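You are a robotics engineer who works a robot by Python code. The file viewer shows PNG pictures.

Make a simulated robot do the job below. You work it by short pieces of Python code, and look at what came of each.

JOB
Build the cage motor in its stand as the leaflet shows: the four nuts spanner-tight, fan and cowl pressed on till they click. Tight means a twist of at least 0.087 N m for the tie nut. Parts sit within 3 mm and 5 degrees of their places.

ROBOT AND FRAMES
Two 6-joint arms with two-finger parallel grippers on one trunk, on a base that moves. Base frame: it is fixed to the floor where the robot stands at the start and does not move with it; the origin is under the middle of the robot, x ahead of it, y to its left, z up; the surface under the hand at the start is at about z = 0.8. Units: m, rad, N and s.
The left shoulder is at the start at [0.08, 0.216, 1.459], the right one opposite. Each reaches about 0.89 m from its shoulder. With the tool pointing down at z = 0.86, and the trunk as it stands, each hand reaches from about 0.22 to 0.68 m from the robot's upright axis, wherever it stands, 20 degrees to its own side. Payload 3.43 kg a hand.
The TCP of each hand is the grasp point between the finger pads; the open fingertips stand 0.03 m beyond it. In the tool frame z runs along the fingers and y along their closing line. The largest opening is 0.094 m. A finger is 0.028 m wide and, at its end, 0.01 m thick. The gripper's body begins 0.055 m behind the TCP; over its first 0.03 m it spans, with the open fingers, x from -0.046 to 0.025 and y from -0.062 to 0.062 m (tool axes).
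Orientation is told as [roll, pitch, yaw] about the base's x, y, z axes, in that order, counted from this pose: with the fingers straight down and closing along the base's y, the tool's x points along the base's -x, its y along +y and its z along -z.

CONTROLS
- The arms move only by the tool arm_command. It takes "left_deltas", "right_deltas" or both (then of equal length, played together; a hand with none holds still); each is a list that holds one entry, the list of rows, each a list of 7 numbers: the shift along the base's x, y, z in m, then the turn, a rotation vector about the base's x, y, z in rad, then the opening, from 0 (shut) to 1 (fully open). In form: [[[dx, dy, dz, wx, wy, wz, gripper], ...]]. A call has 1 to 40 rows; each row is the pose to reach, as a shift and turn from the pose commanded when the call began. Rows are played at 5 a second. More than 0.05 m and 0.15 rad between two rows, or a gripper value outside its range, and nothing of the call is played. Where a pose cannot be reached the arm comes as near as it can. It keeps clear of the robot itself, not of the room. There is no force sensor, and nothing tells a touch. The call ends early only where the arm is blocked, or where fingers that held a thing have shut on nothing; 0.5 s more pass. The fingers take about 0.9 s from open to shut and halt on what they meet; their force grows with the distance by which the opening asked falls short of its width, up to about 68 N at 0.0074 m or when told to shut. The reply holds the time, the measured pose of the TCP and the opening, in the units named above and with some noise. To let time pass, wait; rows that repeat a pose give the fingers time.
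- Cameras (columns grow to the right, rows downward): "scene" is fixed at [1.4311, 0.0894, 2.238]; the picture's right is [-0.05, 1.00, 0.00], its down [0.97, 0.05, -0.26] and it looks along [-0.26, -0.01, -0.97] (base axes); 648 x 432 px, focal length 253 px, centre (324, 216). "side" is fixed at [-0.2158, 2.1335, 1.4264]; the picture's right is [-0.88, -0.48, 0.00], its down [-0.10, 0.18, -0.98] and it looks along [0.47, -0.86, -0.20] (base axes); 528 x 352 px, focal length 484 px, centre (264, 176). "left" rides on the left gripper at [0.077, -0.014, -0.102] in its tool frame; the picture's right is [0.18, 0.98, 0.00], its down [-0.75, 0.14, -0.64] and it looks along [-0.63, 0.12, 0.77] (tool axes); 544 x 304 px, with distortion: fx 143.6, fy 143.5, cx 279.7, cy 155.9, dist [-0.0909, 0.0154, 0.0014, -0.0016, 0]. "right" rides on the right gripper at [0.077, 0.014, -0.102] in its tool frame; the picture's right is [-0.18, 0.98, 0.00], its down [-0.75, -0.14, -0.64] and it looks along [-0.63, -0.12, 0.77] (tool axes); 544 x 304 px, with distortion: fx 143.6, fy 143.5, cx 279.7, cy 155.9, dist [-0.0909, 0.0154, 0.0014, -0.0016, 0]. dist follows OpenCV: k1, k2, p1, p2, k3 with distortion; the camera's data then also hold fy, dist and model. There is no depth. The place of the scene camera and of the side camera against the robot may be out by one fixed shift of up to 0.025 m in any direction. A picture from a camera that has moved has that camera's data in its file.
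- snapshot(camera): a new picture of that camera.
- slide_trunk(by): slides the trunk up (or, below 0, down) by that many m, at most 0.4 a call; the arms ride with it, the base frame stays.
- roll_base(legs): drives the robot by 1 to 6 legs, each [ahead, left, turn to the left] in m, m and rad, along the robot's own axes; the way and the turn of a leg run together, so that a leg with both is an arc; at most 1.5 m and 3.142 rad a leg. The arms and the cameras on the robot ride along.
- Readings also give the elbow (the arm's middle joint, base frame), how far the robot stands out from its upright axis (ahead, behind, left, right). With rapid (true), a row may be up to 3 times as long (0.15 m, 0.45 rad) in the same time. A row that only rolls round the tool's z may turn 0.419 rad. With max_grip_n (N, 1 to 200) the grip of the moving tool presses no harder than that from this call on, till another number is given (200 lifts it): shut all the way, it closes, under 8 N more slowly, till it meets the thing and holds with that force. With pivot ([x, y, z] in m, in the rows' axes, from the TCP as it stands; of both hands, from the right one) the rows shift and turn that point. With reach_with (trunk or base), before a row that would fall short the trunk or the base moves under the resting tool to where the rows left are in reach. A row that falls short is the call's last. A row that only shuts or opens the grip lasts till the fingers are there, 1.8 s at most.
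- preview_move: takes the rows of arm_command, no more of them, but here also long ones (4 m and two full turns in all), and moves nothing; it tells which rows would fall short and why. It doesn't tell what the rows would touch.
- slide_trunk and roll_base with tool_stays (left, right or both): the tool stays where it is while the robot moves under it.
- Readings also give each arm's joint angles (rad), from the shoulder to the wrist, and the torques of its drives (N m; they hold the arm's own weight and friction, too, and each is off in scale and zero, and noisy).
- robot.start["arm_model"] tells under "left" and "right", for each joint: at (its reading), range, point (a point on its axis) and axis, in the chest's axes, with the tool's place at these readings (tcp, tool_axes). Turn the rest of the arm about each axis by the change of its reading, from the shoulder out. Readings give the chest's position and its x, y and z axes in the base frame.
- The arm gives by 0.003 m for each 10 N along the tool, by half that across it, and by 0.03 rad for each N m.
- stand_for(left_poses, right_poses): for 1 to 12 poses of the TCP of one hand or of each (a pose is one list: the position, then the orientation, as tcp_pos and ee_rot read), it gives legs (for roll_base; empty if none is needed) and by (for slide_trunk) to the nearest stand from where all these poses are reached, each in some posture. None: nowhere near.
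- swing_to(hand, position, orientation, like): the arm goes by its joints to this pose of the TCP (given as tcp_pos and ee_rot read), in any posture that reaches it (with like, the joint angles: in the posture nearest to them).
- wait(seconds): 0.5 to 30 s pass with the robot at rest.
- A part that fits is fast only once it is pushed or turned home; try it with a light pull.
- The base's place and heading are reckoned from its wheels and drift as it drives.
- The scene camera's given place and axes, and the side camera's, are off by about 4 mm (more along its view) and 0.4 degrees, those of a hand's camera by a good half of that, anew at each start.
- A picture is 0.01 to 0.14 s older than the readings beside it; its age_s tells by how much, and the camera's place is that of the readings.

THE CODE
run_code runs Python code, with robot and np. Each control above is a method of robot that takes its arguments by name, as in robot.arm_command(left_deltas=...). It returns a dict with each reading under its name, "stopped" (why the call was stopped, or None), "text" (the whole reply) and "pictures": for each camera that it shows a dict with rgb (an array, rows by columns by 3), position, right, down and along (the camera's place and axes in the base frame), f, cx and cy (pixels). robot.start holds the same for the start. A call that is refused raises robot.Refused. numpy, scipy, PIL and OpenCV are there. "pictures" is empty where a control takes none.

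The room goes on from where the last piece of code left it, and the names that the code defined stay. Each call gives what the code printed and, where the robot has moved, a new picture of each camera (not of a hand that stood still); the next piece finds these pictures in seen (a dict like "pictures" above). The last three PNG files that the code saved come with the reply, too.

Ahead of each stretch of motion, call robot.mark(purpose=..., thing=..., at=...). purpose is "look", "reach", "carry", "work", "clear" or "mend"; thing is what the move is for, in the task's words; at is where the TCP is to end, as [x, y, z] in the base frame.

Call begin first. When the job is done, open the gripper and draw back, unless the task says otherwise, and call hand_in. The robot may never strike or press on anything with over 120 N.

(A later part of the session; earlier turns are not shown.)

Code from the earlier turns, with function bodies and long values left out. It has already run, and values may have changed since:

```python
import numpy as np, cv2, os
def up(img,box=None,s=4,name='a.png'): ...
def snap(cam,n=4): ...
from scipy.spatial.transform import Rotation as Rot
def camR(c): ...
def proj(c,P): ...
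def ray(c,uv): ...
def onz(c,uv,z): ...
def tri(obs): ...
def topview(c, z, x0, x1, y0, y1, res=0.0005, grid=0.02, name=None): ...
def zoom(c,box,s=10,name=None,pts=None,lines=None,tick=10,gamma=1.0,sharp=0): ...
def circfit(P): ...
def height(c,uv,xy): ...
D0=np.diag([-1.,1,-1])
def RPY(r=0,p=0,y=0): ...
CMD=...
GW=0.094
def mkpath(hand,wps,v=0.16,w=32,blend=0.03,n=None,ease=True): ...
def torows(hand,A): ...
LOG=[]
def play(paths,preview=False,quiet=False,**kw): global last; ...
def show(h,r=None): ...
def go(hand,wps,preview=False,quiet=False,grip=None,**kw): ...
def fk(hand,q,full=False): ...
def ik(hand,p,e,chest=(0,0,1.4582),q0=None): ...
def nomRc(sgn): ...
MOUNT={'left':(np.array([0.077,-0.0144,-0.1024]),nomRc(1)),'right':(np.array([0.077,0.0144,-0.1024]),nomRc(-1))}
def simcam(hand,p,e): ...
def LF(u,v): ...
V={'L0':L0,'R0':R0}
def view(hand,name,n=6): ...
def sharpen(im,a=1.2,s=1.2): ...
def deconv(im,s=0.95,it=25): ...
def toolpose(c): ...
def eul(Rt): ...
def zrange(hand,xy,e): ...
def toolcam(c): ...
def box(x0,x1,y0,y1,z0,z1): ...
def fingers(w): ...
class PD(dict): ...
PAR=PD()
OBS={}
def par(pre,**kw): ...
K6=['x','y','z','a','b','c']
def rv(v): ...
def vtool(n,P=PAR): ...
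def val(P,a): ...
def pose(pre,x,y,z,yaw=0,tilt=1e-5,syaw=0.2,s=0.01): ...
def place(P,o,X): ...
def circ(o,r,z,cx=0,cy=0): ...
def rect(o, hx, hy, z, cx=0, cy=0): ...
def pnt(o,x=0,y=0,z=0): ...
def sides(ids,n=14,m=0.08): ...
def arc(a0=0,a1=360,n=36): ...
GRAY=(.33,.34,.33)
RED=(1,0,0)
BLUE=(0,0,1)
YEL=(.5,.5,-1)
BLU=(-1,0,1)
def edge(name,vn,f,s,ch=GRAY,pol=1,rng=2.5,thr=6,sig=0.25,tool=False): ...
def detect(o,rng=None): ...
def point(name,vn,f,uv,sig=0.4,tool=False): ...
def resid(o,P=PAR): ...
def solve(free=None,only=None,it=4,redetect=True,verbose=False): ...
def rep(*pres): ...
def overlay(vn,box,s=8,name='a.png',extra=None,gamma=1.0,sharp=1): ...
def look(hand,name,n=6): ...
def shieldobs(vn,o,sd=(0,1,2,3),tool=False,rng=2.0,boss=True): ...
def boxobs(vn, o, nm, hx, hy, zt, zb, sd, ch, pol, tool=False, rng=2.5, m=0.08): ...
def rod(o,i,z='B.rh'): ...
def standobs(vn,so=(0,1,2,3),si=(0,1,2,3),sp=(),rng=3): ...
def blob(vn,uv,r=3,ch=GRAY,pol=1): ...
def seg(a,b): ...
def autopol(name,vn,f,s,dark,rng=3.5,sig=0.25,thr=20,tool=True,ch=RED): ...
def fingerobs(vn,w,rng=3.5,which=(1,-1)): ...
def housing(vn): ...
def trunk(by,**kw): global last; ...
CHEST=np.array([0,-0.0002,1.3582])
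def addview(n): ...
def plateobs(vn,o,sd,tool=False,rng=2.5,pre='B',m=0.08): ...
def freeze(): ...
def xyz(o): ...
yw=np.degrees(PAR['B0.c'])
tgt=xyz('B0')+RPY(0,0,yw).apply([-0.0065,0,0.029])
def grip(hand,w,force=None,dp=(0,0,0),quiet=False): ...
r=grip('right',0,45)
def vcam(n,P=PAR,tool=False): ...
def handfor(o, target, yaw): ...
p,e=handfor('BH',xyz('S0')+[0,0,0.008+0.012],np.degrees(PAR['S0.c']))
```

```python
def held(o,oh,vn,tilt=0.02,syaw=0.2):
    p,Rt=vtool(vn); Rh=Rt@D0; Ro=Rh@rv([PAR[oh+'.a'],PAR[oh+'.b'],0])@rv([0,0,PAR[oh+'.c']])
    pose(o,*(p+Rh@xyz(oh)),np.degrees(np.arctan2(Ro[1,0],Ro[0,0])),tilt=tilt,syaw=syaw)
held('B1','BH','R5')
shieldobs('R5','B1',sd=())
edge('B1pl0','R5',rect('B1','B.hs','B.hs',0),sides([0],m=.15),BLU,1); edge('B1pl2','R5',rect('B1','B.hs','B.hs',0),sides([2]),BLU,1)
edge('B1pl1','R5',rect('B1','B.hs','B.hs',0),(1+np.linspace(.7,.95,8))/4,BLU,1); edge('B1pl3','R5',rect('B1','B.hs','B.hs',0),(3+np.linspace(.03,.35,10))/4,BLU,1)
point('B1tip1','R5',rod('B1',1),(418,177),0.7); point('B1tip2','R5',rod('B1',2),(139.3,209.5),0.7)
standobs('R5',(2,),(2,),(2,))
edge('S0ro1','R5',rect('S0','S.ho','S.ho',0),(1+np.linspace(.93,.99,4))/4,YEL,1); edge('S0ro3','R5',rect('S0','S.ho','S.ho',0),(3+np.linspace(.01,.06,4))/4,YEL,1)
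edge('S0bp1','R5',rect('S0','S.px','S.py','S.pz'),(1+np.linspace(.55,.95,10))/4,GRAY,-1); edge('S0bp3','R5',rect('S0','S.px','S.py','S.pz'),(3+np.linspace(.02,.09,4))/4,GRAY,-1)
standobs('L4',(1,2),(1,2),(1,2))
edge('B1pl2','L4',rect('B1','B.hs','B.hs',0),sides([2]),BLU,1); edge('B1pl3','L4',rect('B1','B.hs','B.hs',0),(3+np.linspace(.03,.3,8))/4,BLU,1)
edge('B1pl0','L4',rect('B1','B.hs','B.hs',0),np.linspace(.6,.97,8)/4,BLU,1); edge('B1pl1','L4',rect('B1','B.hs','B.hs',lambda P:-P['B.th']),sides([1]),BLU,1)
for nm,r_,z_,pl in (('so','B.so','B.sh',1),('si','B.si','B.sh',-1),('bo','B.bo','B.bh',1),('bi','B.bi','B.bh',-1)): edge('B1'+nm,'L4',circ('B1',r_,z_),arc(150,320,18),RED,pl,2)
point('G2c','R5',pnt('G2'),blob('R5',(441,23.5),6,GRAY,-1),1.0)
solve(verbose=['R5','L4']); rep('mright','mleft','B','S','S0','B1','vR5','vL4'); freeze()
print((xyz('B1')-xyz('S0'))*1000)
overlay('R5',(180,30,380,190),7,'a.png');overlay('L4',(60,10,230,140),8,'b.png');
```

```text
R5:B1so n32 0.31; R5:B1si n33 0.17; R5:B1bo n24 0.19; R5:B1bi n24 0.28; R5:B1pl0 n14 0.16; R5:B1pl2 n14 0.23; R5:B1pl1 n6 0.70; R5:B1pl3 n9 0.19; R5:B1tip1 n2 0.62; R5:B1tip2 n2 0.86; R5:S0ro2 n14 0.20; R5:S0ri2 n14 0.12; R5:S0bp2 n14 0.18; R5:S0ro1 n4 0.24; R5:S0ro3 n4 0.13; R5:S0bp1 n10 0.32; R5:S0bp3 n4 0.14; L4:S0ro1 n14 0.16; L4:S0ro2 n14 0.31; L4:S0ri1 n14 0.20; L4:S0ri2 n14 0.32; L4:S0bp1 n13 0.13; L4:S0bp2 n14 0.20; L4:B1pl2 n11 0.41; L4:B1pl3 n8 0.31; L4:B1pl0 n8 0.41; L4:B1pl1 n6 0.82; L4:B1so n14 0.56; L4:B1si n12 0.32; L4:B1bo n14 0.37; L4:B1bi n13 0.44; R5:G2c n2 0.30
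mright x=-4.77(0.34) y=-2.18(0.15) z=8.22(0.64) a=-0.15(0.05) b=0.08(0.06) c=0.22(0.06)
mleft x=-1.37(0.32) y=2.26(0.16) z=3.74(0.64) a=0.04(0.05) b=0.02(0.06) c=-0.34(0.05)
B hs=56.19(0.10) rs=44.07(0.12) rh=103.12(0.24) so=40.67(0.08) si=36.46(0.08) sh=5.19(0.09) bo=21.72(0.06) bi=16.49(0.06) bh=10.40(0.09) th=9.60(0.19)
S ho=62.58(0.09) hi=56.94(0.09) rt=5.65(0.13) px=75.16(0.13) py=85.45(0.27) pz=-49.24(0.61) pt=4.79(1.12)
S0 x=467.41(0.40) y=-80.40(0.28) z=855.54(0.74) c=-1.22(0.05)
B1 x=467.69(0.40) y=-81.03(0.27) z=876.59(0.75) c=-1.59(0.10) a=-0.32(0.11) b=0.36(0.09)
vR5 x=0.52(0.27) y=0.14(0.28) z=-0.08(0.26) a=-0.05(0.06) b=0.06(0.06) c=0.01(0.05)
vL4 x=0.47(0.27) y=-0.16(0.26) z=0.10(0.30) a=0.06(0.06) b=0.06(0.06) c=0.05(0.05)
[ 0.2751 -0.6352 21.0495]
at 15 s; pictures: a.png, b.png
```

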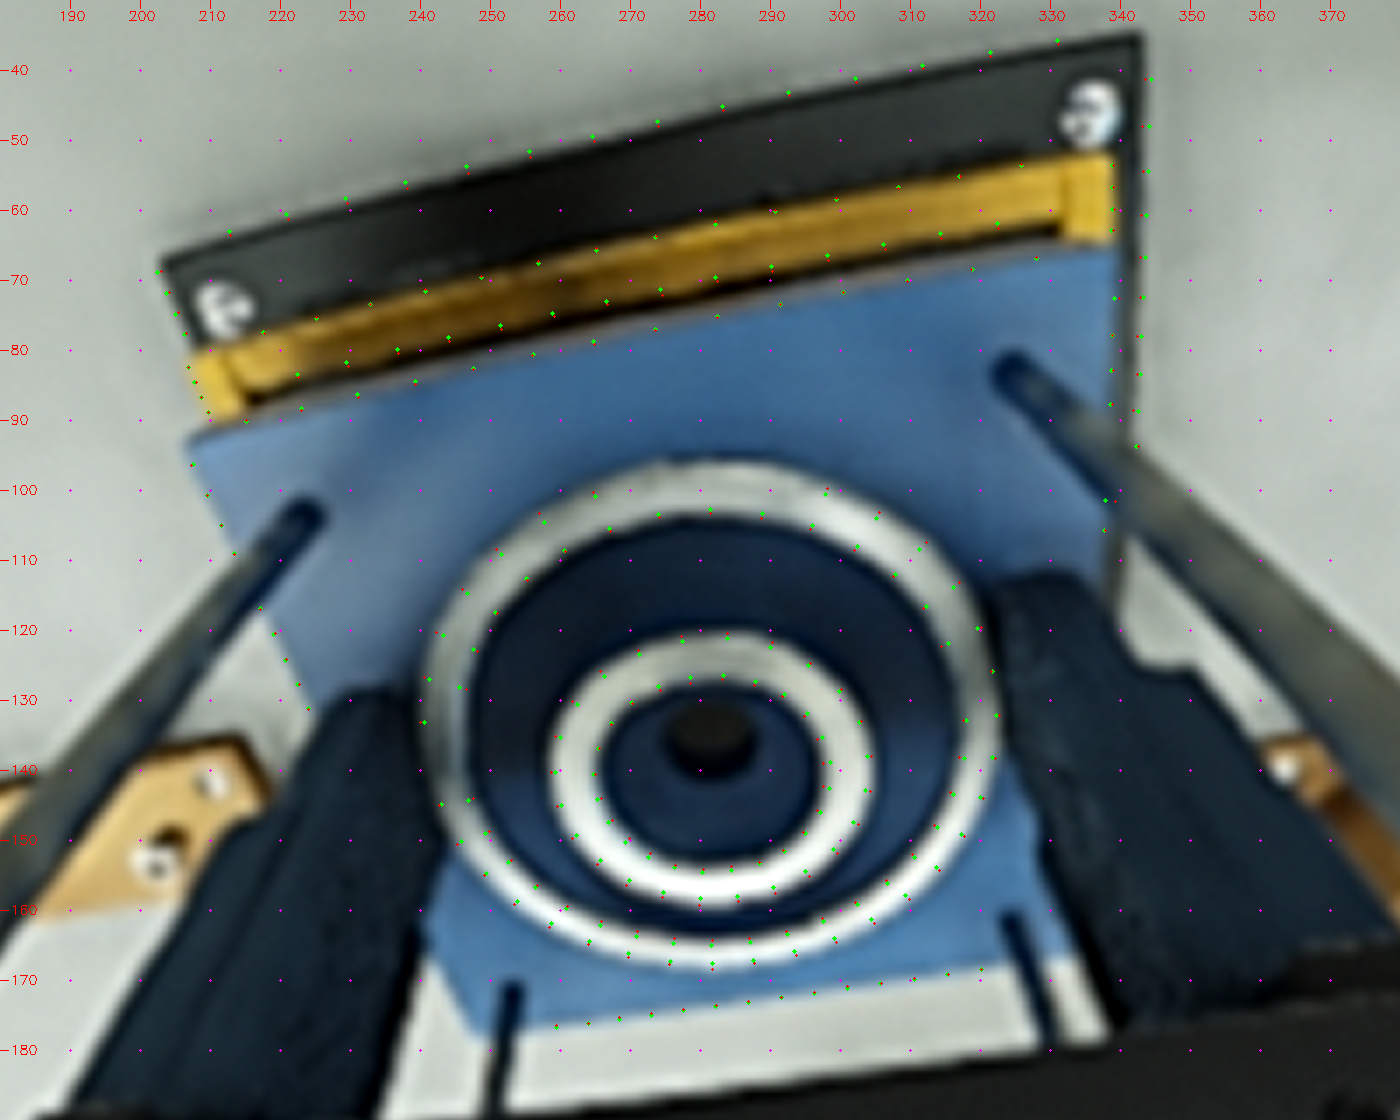

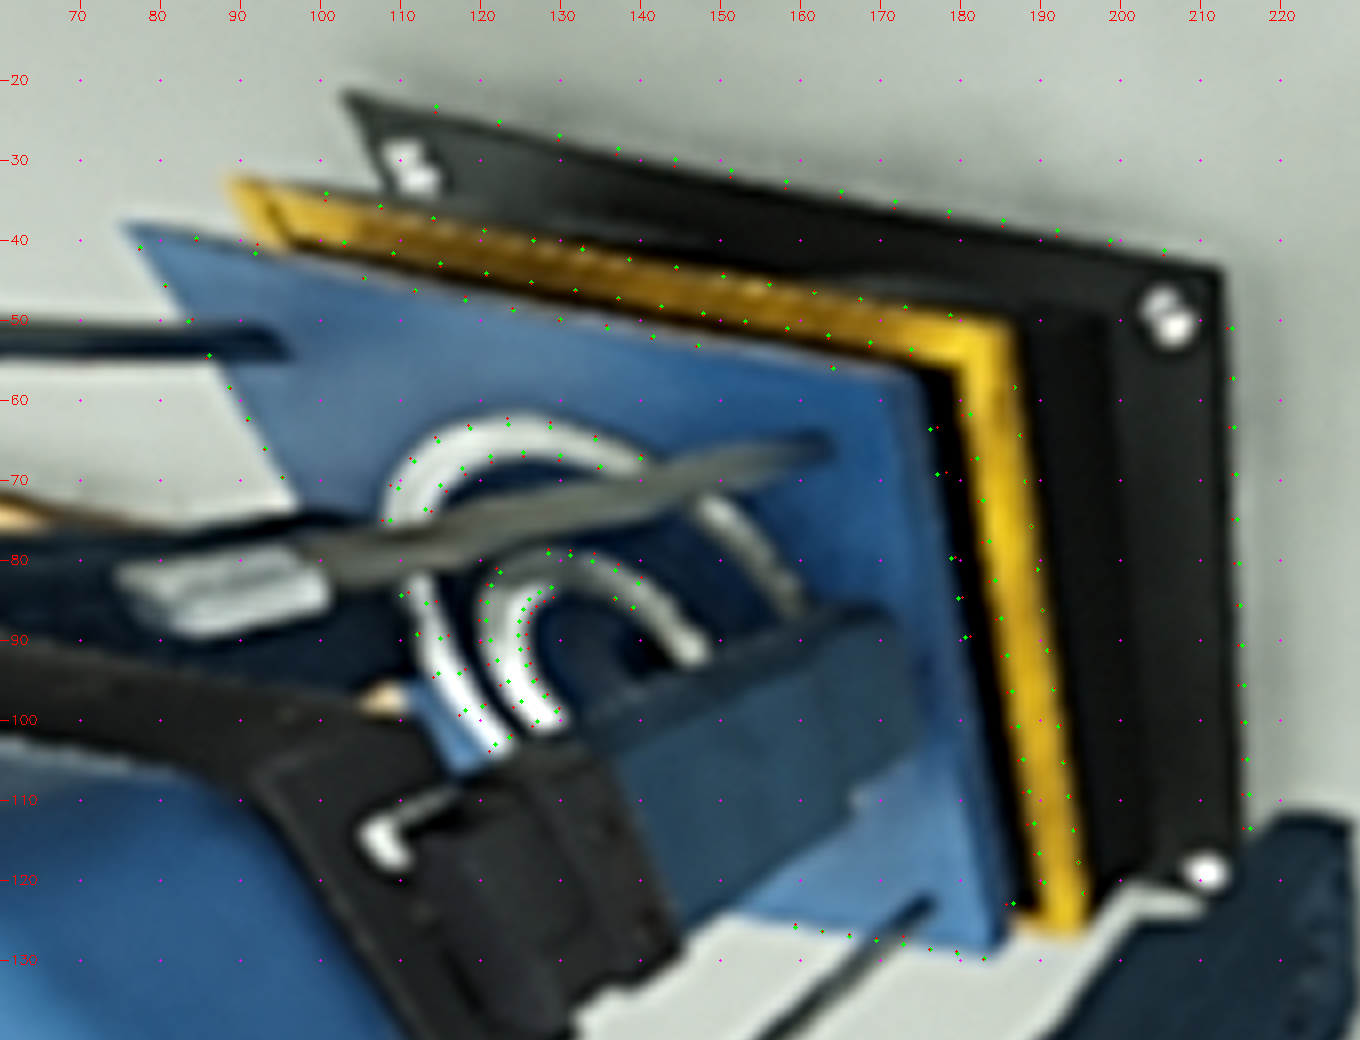

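```python
p=CMD['right']['p']+[-0.0003,0.0005,0]; e=CMD['right']['e']+[0.2,-0.2,0.3]
go('right',[(p+[0,0,-0.006],e),(p+[0,0,-0.0215],)],v=0.018,blend=0.004)
look('right','R6');look('left','L5')
print(V['R5']['fk'][0],V['R6']['fk'][0],eul(V['R6']['fk'][1]))
zoom(V['R6'],(160,30,400,200),6,'a.png',sharp=1);zoom(V['L5'],(50,0,240,150),7,'b.png',sharp=1);
```

```text
t 16.6 right cmd [ 0.4618 -0.08    0.8862] [ 0.3  0.2 -1.1] d(mm) [ 0.6 -0.9  8.2] rot [ 1.72  0.   -0.97] open 0.0828 tau [-1.21, 6.86, -0.02, 4.01, 0.2, 0.24, 0.04]
[ 0.4608 -0.081   0.9091] [ 0.463  -0.0807  0.8942] [ 1.6754  0.0381 -1.0492]
at 17 s; pictures: scene, right, side, a.png, b.png
```

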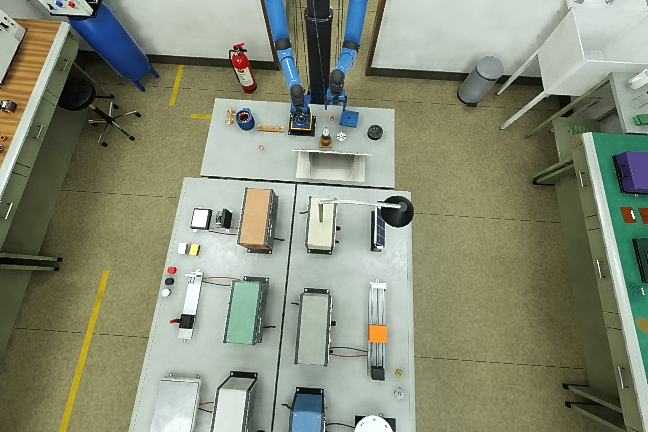

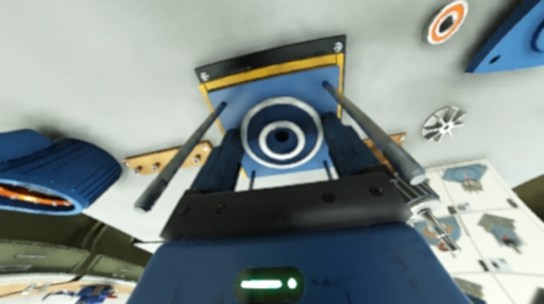

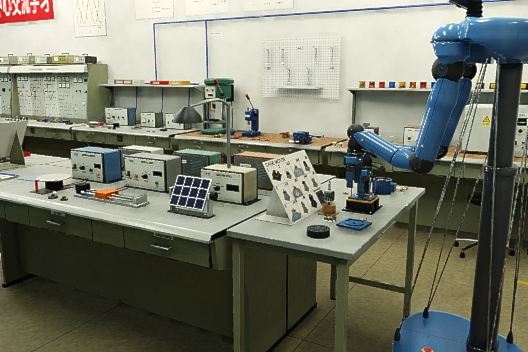

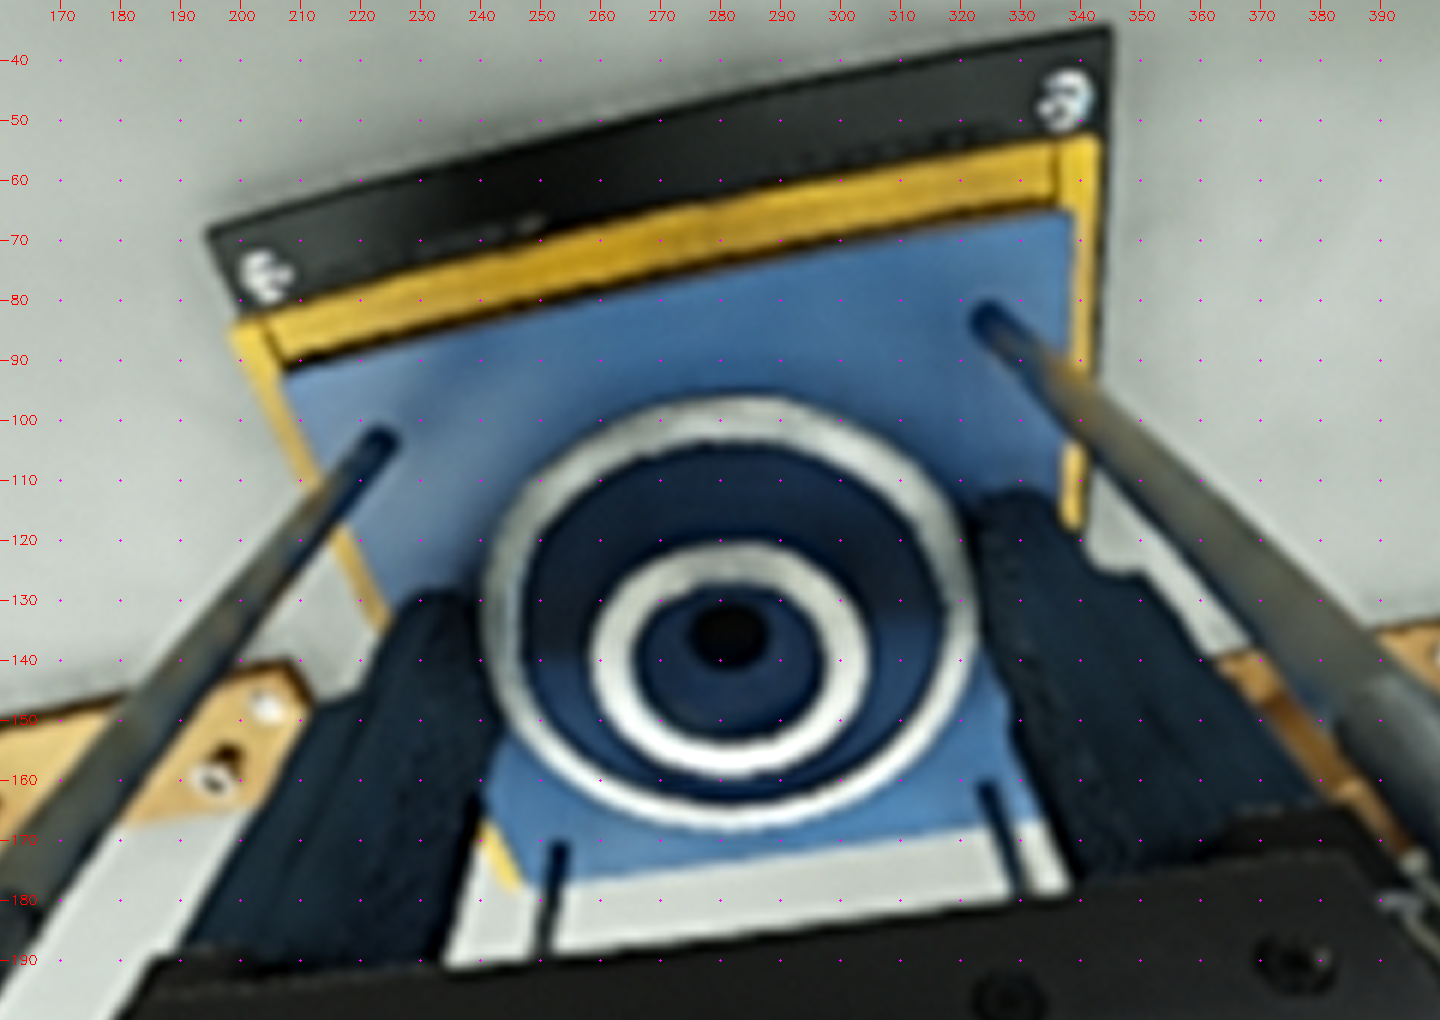

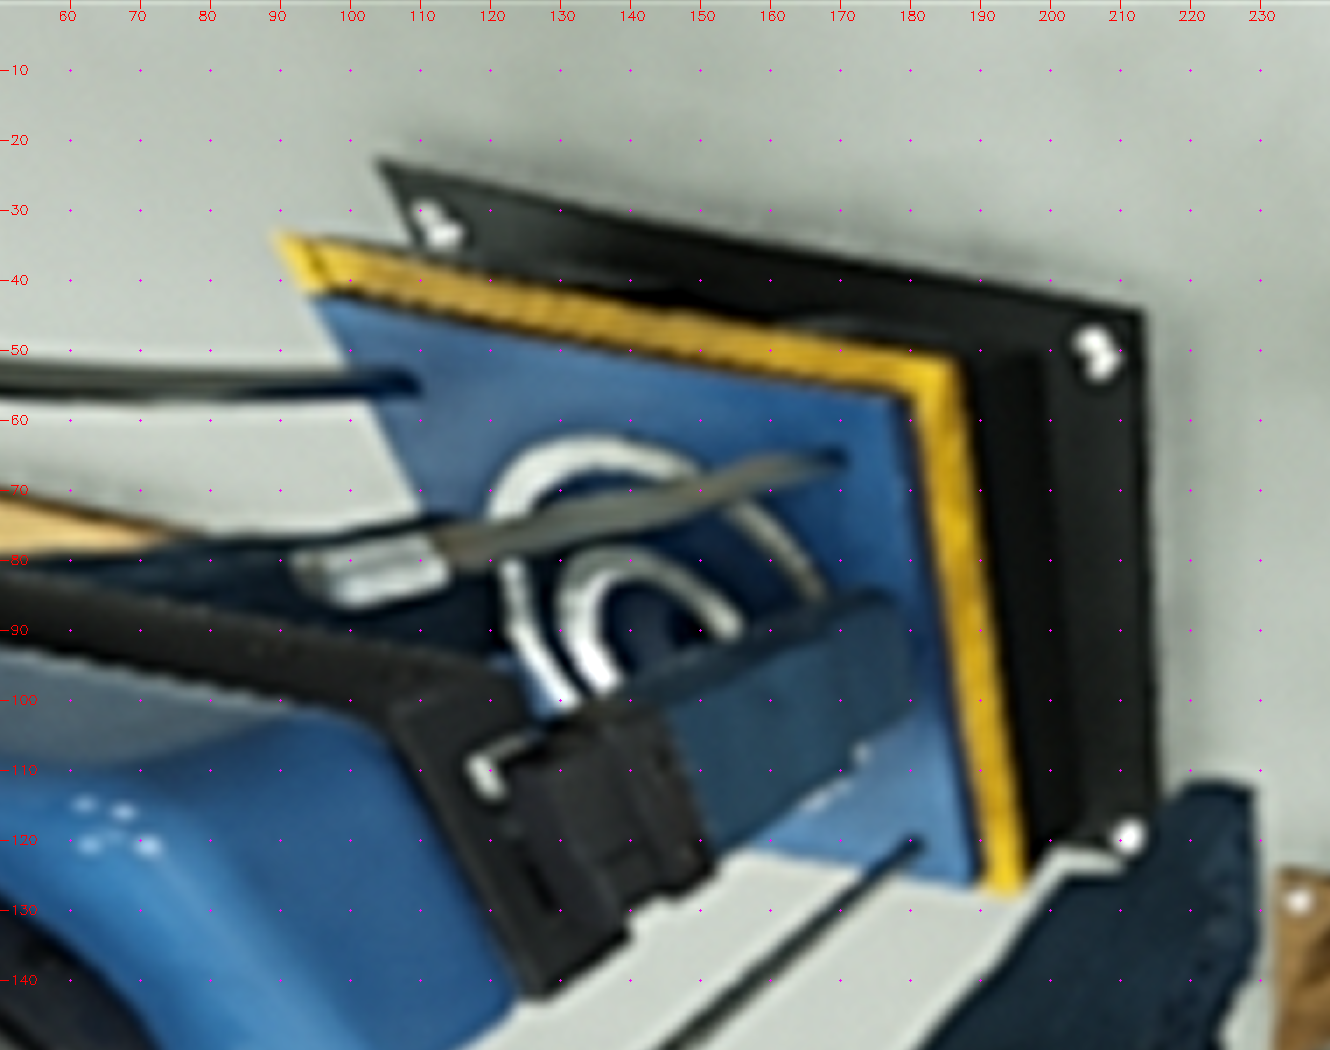

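```python
def shieldhand(vn,o):
    shieldobs(vn,o,sd=())
    edge(o+'pl0',vn,rect(o,'B.hs','B.hs',0),sides([0],m=.15),BLU,1); edge(o+'pl2',vn,rect(o,'B.hs','B.hs',0),sides([2]),BLU,1)
    edge(o+'pl1',vn,rect(o,'B.hs','B.hs',0),(1+np.linspace(.82,.97,8))/4,BLU,1); edge(o+'pl3',vn,rect(o,'B.hs','B.hs',0),(3+np.linspace(.03,.35,10))/4,BLU,1)
def shieldleft(vn,o):
    edge(o+'pl2',vn,rect(o,'B.hs','B.hs',0),sides([2]),BLUE,1); edge(o+'pl3',vn,rect(o,'B.hs','B.hs',0),(3+np.linspace(.03,.3,8))/4,BLU,1)
    edge(o+'pl0',vn,rect(o,'B.hs','B.hs',0),np.linspace(.6,.97,8)/4,BLU,1)
    for nm,r_,z_,pl in (('so','B.so','B.sh',1),('si','B.si','B.sh',-1),('bo','B.bo','B.bh',1),('bi','B.bi','B.bh',-1)): edge(o+nm,vn,circ(o,r_,z_),arc(150,320,18),RED,pl,2)
def standhand(vn):
    standobs(vn,(2,),(2,),(2,))
    edge('S0ro1',vn,rect('S0','S.ho','S.ho',0),(1+np.linspace(.8,.99,8))/4,YEL,1); edge('S0ro3',vn,rect('S0','S.ho','S.ho',0),(3+np.linspace(.01,.18,8))/4,YEL,1)
    edge('S0bp1',vn,rect('S0','S.px','S.py','S.pz'),(1+np.linspace(.75,.97,10))/4,GRAY,-1); edge('S0bp3',vn,rect('S0','S.px','S.py','S.pz'),(3+np.linspace(.02,.09,4))/4,GRAY,-1)
OBS.pop('L4:B1pl1')
held('B2','BH','R6',tilt=0.05); PAR['B2.a']=0.027
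shieldhand('R6','B2'); shieldleft('L5','B2'); standhand('R6'); standobs('L5',(1,2),(1,2),(1,2))
solve(verbose=['R6','L5']); rep('mright','B','S','S0','B2','vR6','vL5'); freeze()
print((xyz('B2')-xyz('S0'))*1000,(xyz('B1')-xyz('S0'))*1000)
def qerr(h,i=-1):
    cm,r=LOG[i]; ok,q=ik(h,cm[h]['p'],cm[h]['e'],chest=np.r_[0,-0.0002,1.4582+round((r['chest position'][2]-1.4582)*100)/100],q0=r[h+'_joint angles'])
    return q,(np.array(r[h+'_joint angles'])-q)*1000
for i in range(len(LOG)):
    q,d=qerr('right',i); print(i,q,d.round(1),LOG[i][1]['right_joint torques'],LOG[i][1]['chest position'],LOG[i][1]['chest axes'][0])
```

```text
R6:B2so n35 0.27; R6:B2si n35 0.24; R6:B2bo n24 0.18; R6:B2bi n24 0.27; R6:B2pl0 n14 0.16; R6:B2pl2 n8 0.92; R6:B2pl1 n7 0.08; R6:B2pl3 n9 0.14; L5:B2pl2 n14 0.43; L5:B2pl3 n8 0.40; L5:B2pl0 n8 0.33; L5:B2so n13 0.44; L5:B2si n13 0.36; L5:B2bo n16 0.38; L5:B2bi n16 0.37; R6:S0ro2 n14 0.32; R6:S0ri2 n14 0.13; R6:S0bp2 n14 0.16; R6:S0ro1 n8 0.14; R6:S0ro3 n8 0.12; R6:S0bp1 n10 0.18; R6:S0bp3 n4 0.13; L5:S0ro1 n14 0.13; L5:S0ro2 n14 0.26; L5:S0ri1 n14 0.10; L5:S0ri2 n14 0.40; L5:S0bp1 n12 0.15; L5:S0bp2 n14 0.14
mright x=-4.95(0.33) y=-2.20(0.14) z=8.28(0.64) a=-0.17(0.05) b=0.14(0.06) c=0.25(0.05)
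B hs=56.09(0.09) rs=44.00(0.11) rh=103.05(0.22) so=40.73(0.07) si=36.37(0.07) sh=5.21(0.07) bo=21.77(0.05) bi=16.41(0.05) bh=10.47(0.08) th=9.44(0.18)
S ho=62.54(0.08) hi=56.92(0.08) rt=5.80(0.12) px=75.07(0.12) py=85.27(0.26) pz=-49.15(0.53) pt=5.07(1.04)
S0 x=467.62(0.38) y=-80.36(0.23) z=855.45(0.71) c=-1.24(0.05)
B2 x=468.37(0.38) y=-80.11(0.23) z=862.40(0.73) c=-0.94(0.12) a=1.75(0.16) b=0.19(0.10)
vR6 x=-0.43(0.22) y=-0.19(0.23) z=0.12(0.23) a=0.01(0.06) b=0.12(0.06) c=-0.04(0.05)
vL5 x=-0.46(0.26) y=-0.23(0.25) z=0.15(0.30) a=0.04(0.06) b=0.03(0.06) c=-0.04(0.05)
[0.7515 0.2561 6.9455] [ 0.21   -0.6702 21.0405]
0 [ 0.3353  0.1534 -0.      1.8481 -0.     -2.0019 -0.3353] [-0.3  0.6  0.  -1.1  0.   1.9  0.3] [-0.08, 10.17, -0.02, 6.73, 0.01, -0.23, 0.05] [0.0, -0.0003, 1.4582] [1.0, 0.0, -0.0002]
1 [ 0.0037  0.7248  0.      0.9095  0.0001 -1.6346 -0.1782] [-0.7  3.2 -0.  -1.5 -2.1 -4.4 -1.8] [-0.17, 18.66, -0.15, 7.22, 0.06, -0.21, 0.07] [0.0, -0.0003, 1.4582] [1.0, 0.0, -0.0002]
2 [ 0.0019  0.8138 -0.      0.572   0.0001 -1.3862 -0.1879] [  0.1  -3.8   0.   20.   -0.1 -11.8   2.9] [0.7, 17.18, -0.2, 5.05, -0.23, -0.27, 0.05] [-0.0004, -0.0008, 1.3568] [1.0, 0.0001, 0.0002]
3 [ 0.0019  0.8138  0.      0.572   0.0001 -1.3862 -0.1879] [  0.1  -0.8  -0.   13.   -0.1 -11.8   4.9] [-0.17, 17.2, -0.15, 5.74, -0.04, -0.11, 0.1] [-0.0006, -0.0008, 1.3567] [1.0, -0.0001, 0.0003]
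4 [-0.3382  0.14   -0.      1.5716  0.0042 -1.7181  0.3627] [-0.8 -4.   0.   9.4 -2.2 -4.9  2.3] [-0.16, 12.11, -0.18, 8.52, 0.07, -0.21, 0.06] [0.0005, -0.0003, 1.4584] [1.0, 0.0, -0.0006]
5 [-0.3386  0.1376 -0.      1.5074  0.0062 -1.647   0.3577] [ 13.6  -4.6   0.   30.6  21.8 -15.  -11.7] [-1.21, 6.86, -0.02, 4.01, 0.2, 0.24, 0.04] [-0.0006, -0.0008, 1.4589] [1.0, -0.0003, 0.001]
at 17 s; pictures: none, as the robot has not moved
```

```python
def fkr(h,r):
    a,b=fk(h,r[h+'_joint angles']); A=Rot.from_matrix(np.array(r['chest axes']).T).as_matrix()
    return A@a+r['chest position'],A@b
def show(h,r=None):
    r=r or last; a,b=fkr(h,r)
    print('t',r['t'],h,'cmd',CMD[h]['p'],CMD[h]['e'].round(1),'| d',((np.array(r[h+'_tcp_pos'])-CMD[h]['p'])*1000).round(1),'dfk',((a-CMD[h]['p'])*1000).round(1),'drot',np.degrees(Rot.from_matrix(b@D0@RPY(*CMD[h]['e']).as_matrix().T).as_rotvec()).round(2),'open',r[h+'_opening'],'tau',r[h+'_joint torques'])
_view=view
def view(hand,name,n=6):
    c=_view(hand,name,n); c['rd']={k:v for k,v in last.items() if k!='pictures'}; return c
p=CMD['right']['p'].copy(); e=CMD['right']['e']+[-0.1,0,-0.2]
go('right',[(p+[-0.0003,-0.0006,0.0045],e),(p+[-0.0007,-0.0017,0.0045],),(p+[-0.0007,-0.0012,0.0005],)],v=0.008,blend=0.002)
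look('right','R7');look('left','L6')
zoom(V['R7'],(160,30,400,200),6,'a.png',sharp=1);zoom(V['L6'],(50,0,240,150),7,'b.png',sharp=1);
```

```text
t 18.5 right cmd [ 0.4611 -0.0812  0.8867] [ 0.2  0.2 -1.3] | d [1.4 1.  6.8] dfk [2.1 0.6 8.1] drot [ 1.52 -0.33  0.22] open 0.0828 tau [-0.43, 6.49, -0.16, 4.05, -0.2, -0.43, -0.04]
at 19 s; pictures: scene, side, a.png, b.png
```

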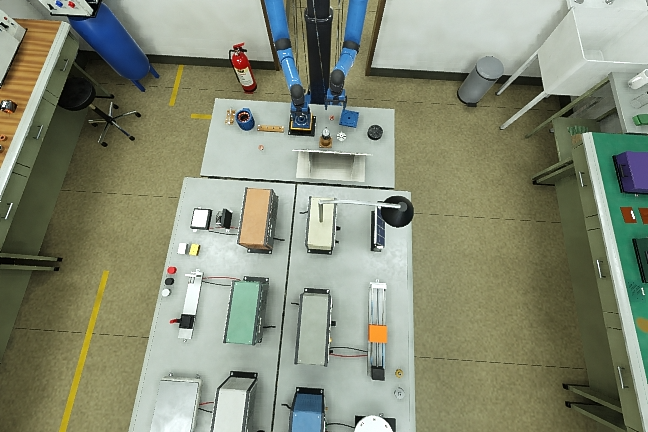

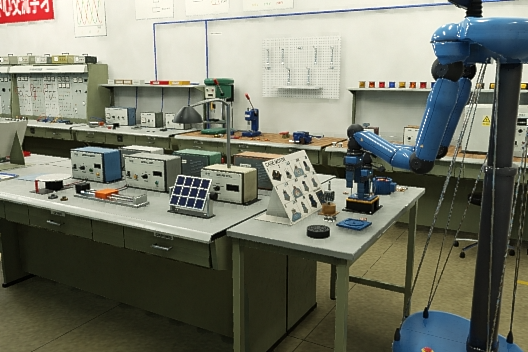

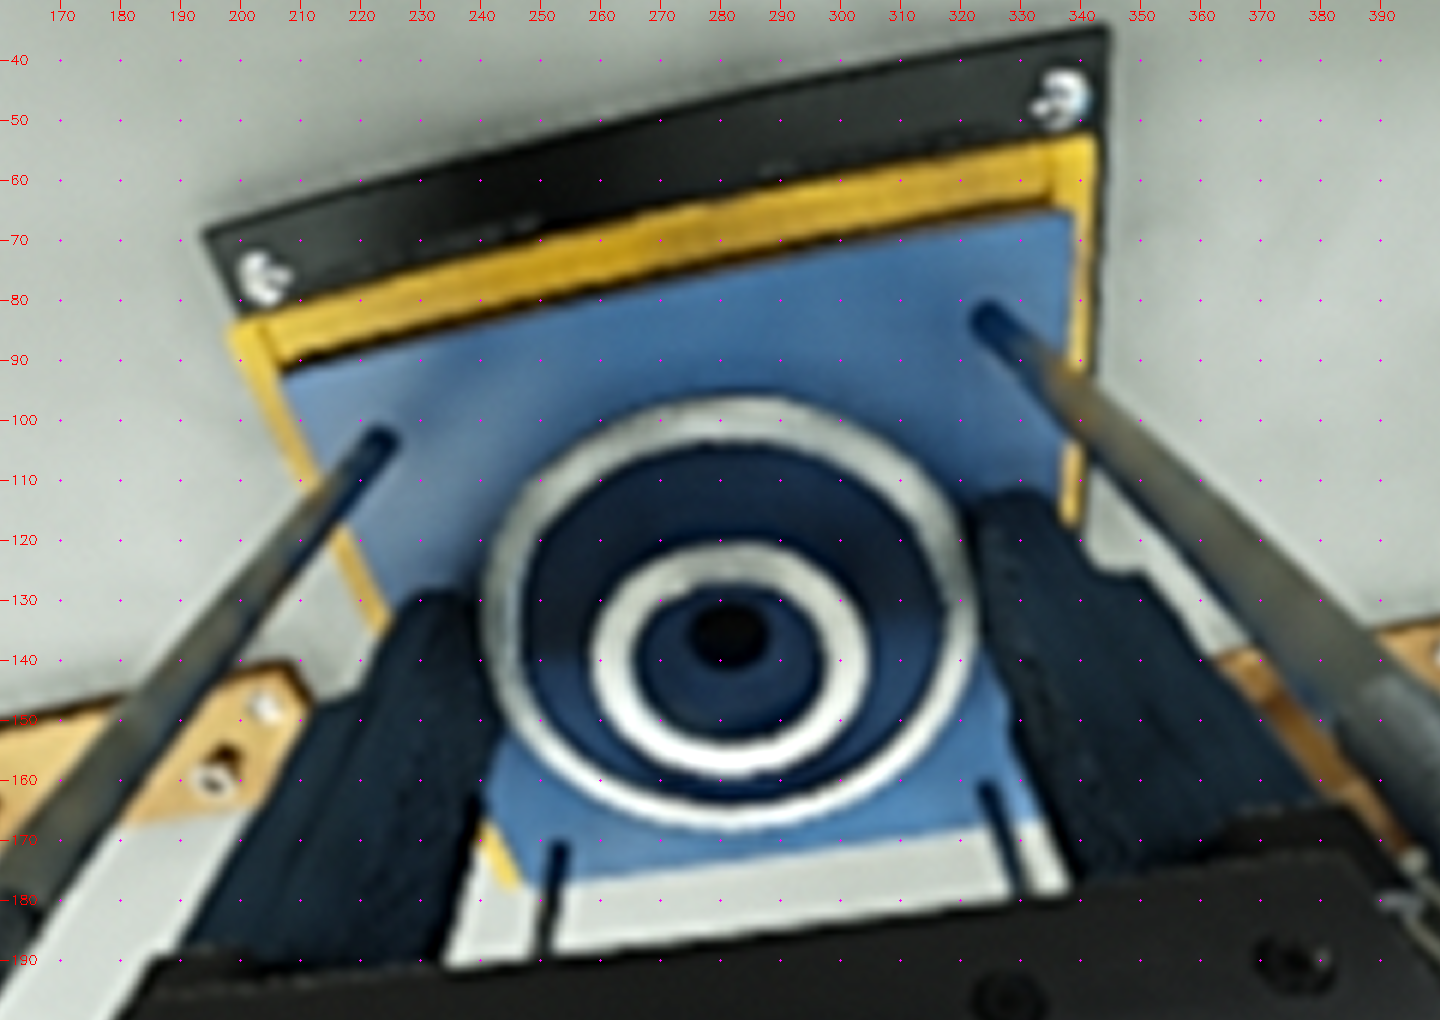

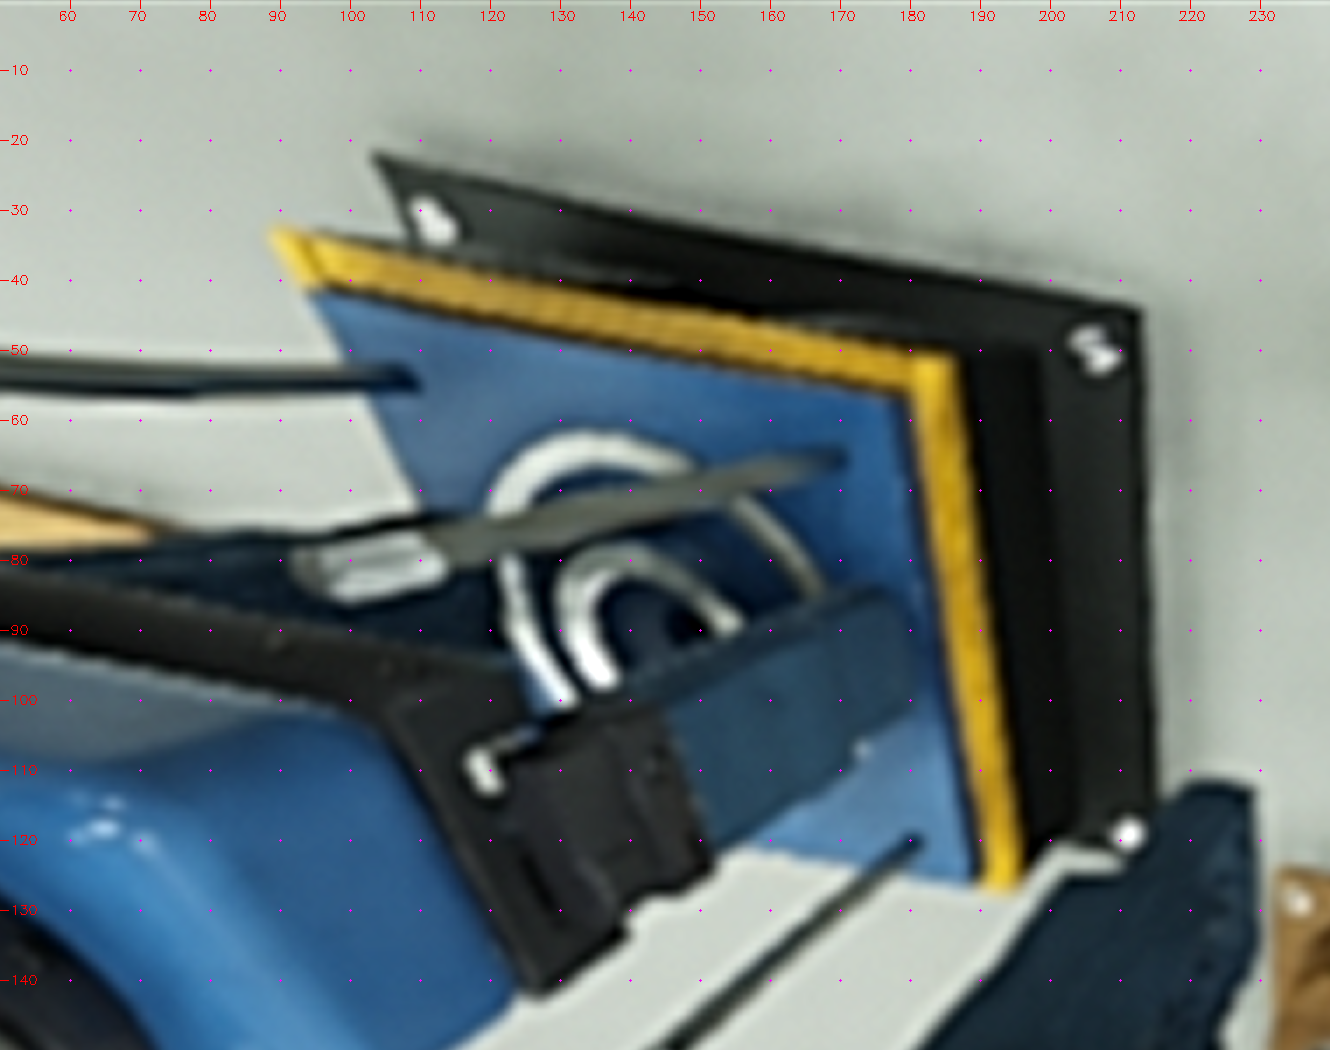

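```python
robot.mark(purpose='mend',thing='end shield with the tie rods',at=[0.462,-0.082,0.888])
go('right',[((0.4616,-0.0815,0.8935),(1.7,0.2,-1.3)),((0.4616,-0.0848,0.8935),),((0.4616,-0.0840,0.8905),(0.2,0.2,-1.3)),((0.4616,-0.0822,0.8868),)],v=0.009,w=4,blend=0.002)
look('right','R8');look('left','L7')
zoom(V['R8'],(160,30,400,200),6,'a.png',sharp=1);zoom(V['L7'],(50,0,240,150),7,'b.png',sharp=1);
```

```text
t 21.3 right cmd [ 0.4616 -0.0822  0.8868] [ 0.2  0.2 -1.3] | d [1.3 1.  2.6] dfk [1.  1.5 4.8] drot [-0.25 -0.13  0.04] open 0.0828 tau [-0.57, 8.43, -0.15, 5.67, 0.14, -0.68, 0.12]
at 21 s; pictures: scene, right, side, a.png, b.png
```

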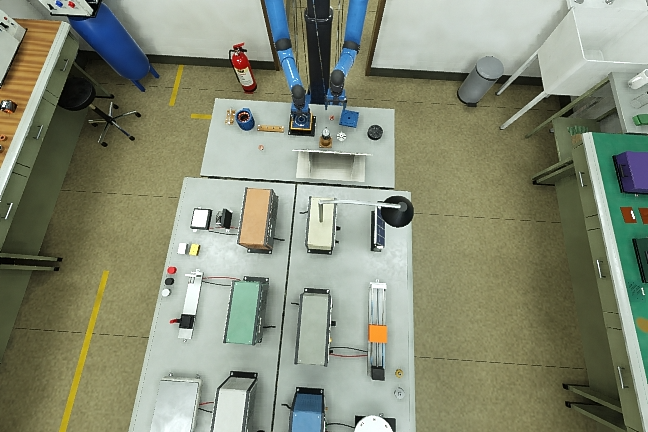

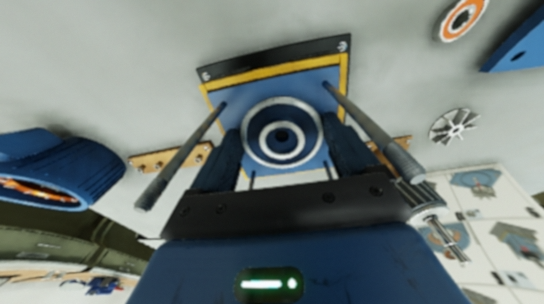

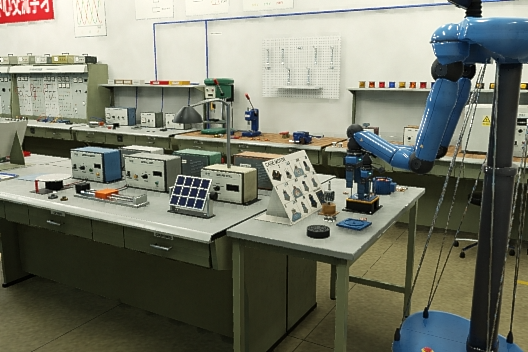

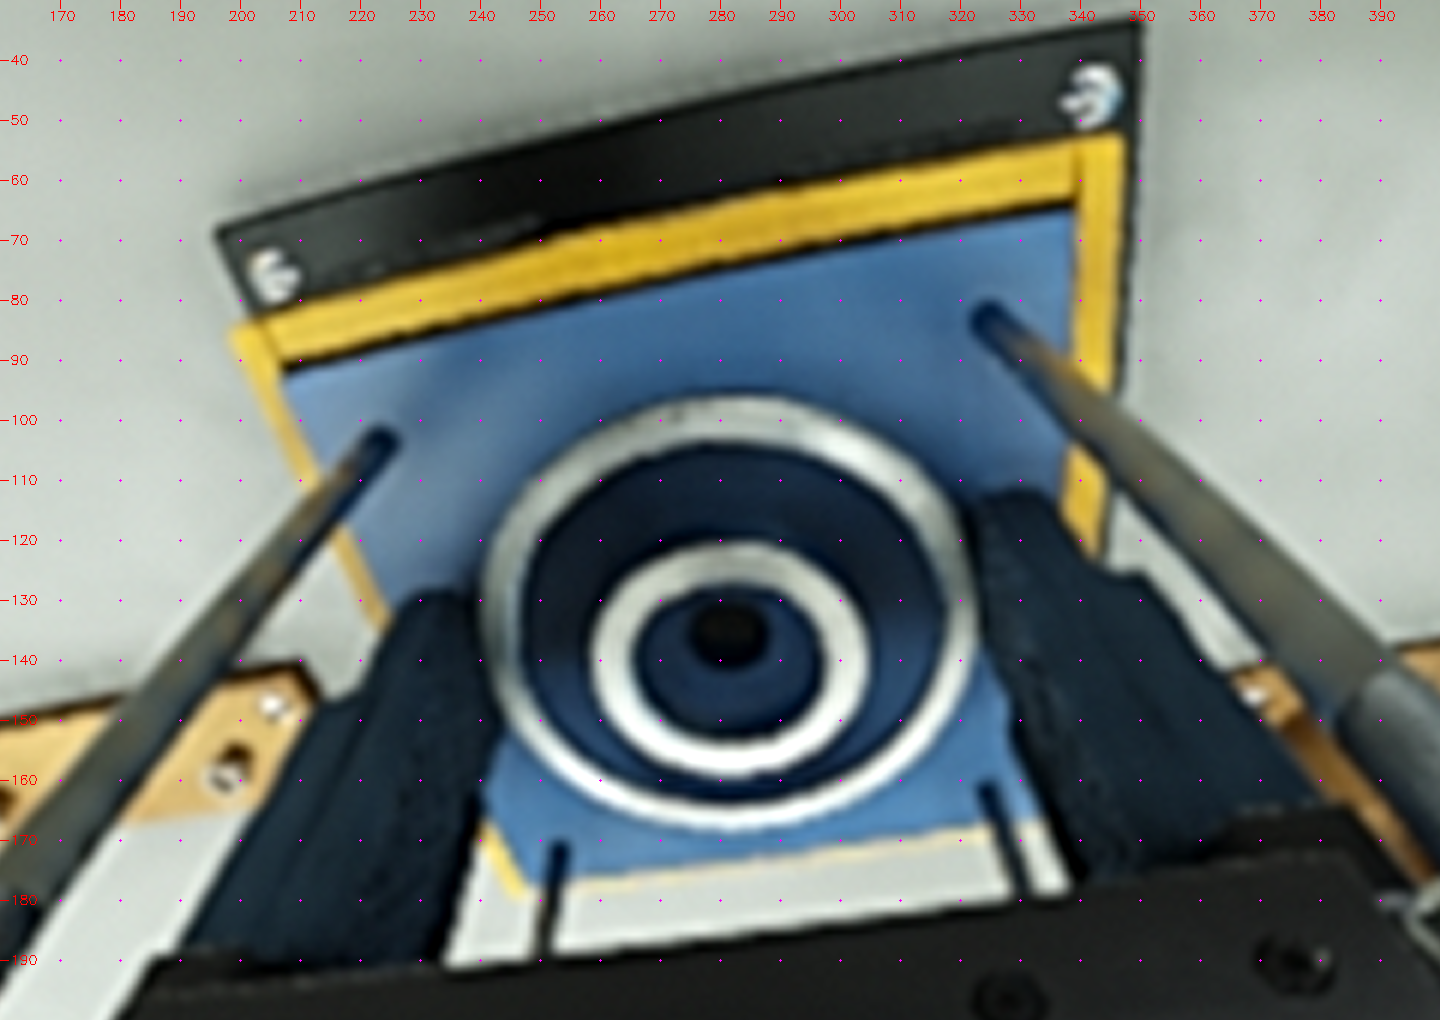

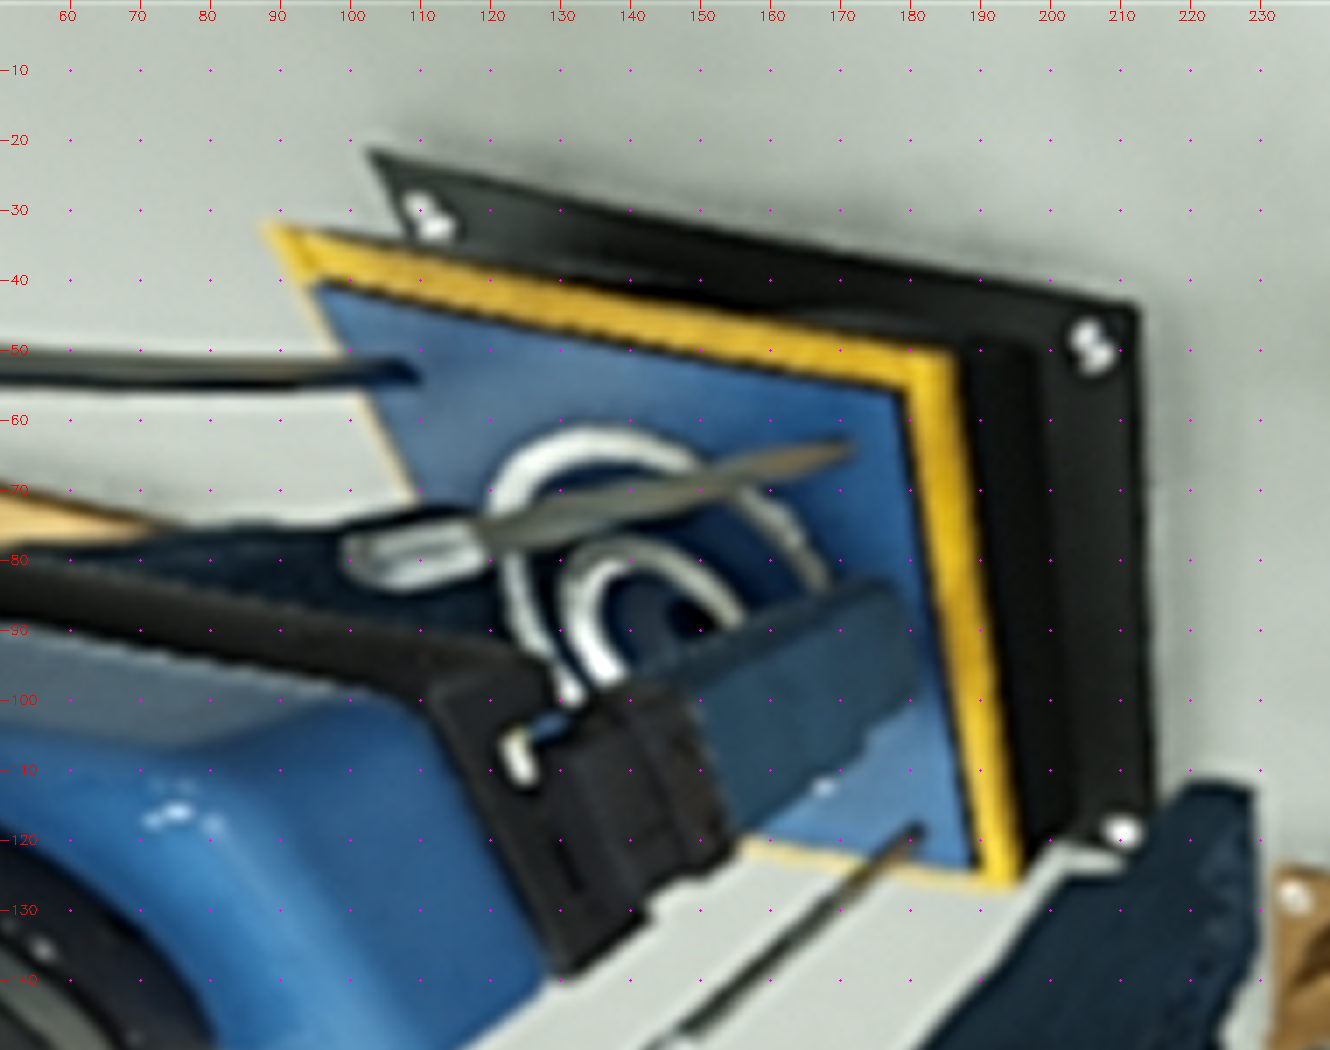

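```python
held('B3','BH','R8',tilt=0.01)
shieldhand('R8','B3'); shieldleft('L7','B3'); standhand('R8'); standobs('L7',(1,2),(1,2),(1,2))
OBS.pop('R8:B3pl2'); OBS.pop('R6:B2pl2'); edge('B3pl2','R8',rect('B3','B.hs','B.hs',0),sides([2]),BLUE,1)
solve(); rep('B','S0','B3'); freeze()
d=(xyz('B3')-xyz('S0'))*1000; print(d)
assert d[2]<4.6
robot.mark(purpose='clear',thing='end shield with the tie rods',at=[0.462,-0.082,0.93])
grip('right',0.092,dp=(0.0005,0.001,0.0025))
g=xyz('G1'); print(g)
robot.mark(purpose='reach',thing='lower bearing',at=[g[0],g[1],0.835])
go('right',[((0.462,-0.081,0.935),(0,0,-1)),((0.463,-0.15,0.985),),((0.50,-0.24,0.98),None,0.08),((g[0]-0.01,g[1]+0.005,0.925),(0,0,0),0.05),((g[0],g[1],0.905),)],v=0.18)
look('right','R9'); look('left','L8')
zoom(V['R9'],(220,70,340,160),10,'a.png',sharp=1);zoom(V['L8'],(0,0,240,160),7,'b.png',sharp=1);
```

```text
B hs=55.92(0.08) rs=44.00(0.11) rh=102.74(0.21) so=40.83(0.07) si=36.31(0.06) sh=5.08(0.07) bo=21.86(0.05) bi=16.33(0.05) bh=10.35(0.07) th=9.60(0.17)
S0 x=467.56(0.36) y=-80.39(0.20) z=855.62(0.70) c=-1.23(0.05)
B3 x=468.43(0.37) y=-81.11(0.21) z=858.64(0.71) c=-1.13(0.11) a=0.40(0.15) b=0.90(0.10)
[ 0.8636 -0.7249  3.0202]
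t 22.1 right cmd [ 0.4621 -0.0812  0.8893] [ 0.2  0.2 -1.3] | d [-1.1 -0.1  0.9] dfk [-0.8 -0.4  2.1] drot [ 0.1  -0.22  0.12] open 0.0919 tau [-0.26, 8.97, -0.21, 6.9, 0.16, -0.33, 0.1]
[ 0.6402 -0.3296  0.8094]
t 25.5 right cmd [ 0.6402 -0.3296  0.905 ] [0. 0. 0.] | d [0.1 1.2 3.2] dfk [-0.   1.3  3.1] drot [-0.13  0.25  0.26] open 0.0503 tau [0.12, 18.26, -0.31, 7.07, 0.01, -0.16, 0.03]
at 25 s; pictures: scene, right, side, a.png, b.png
```

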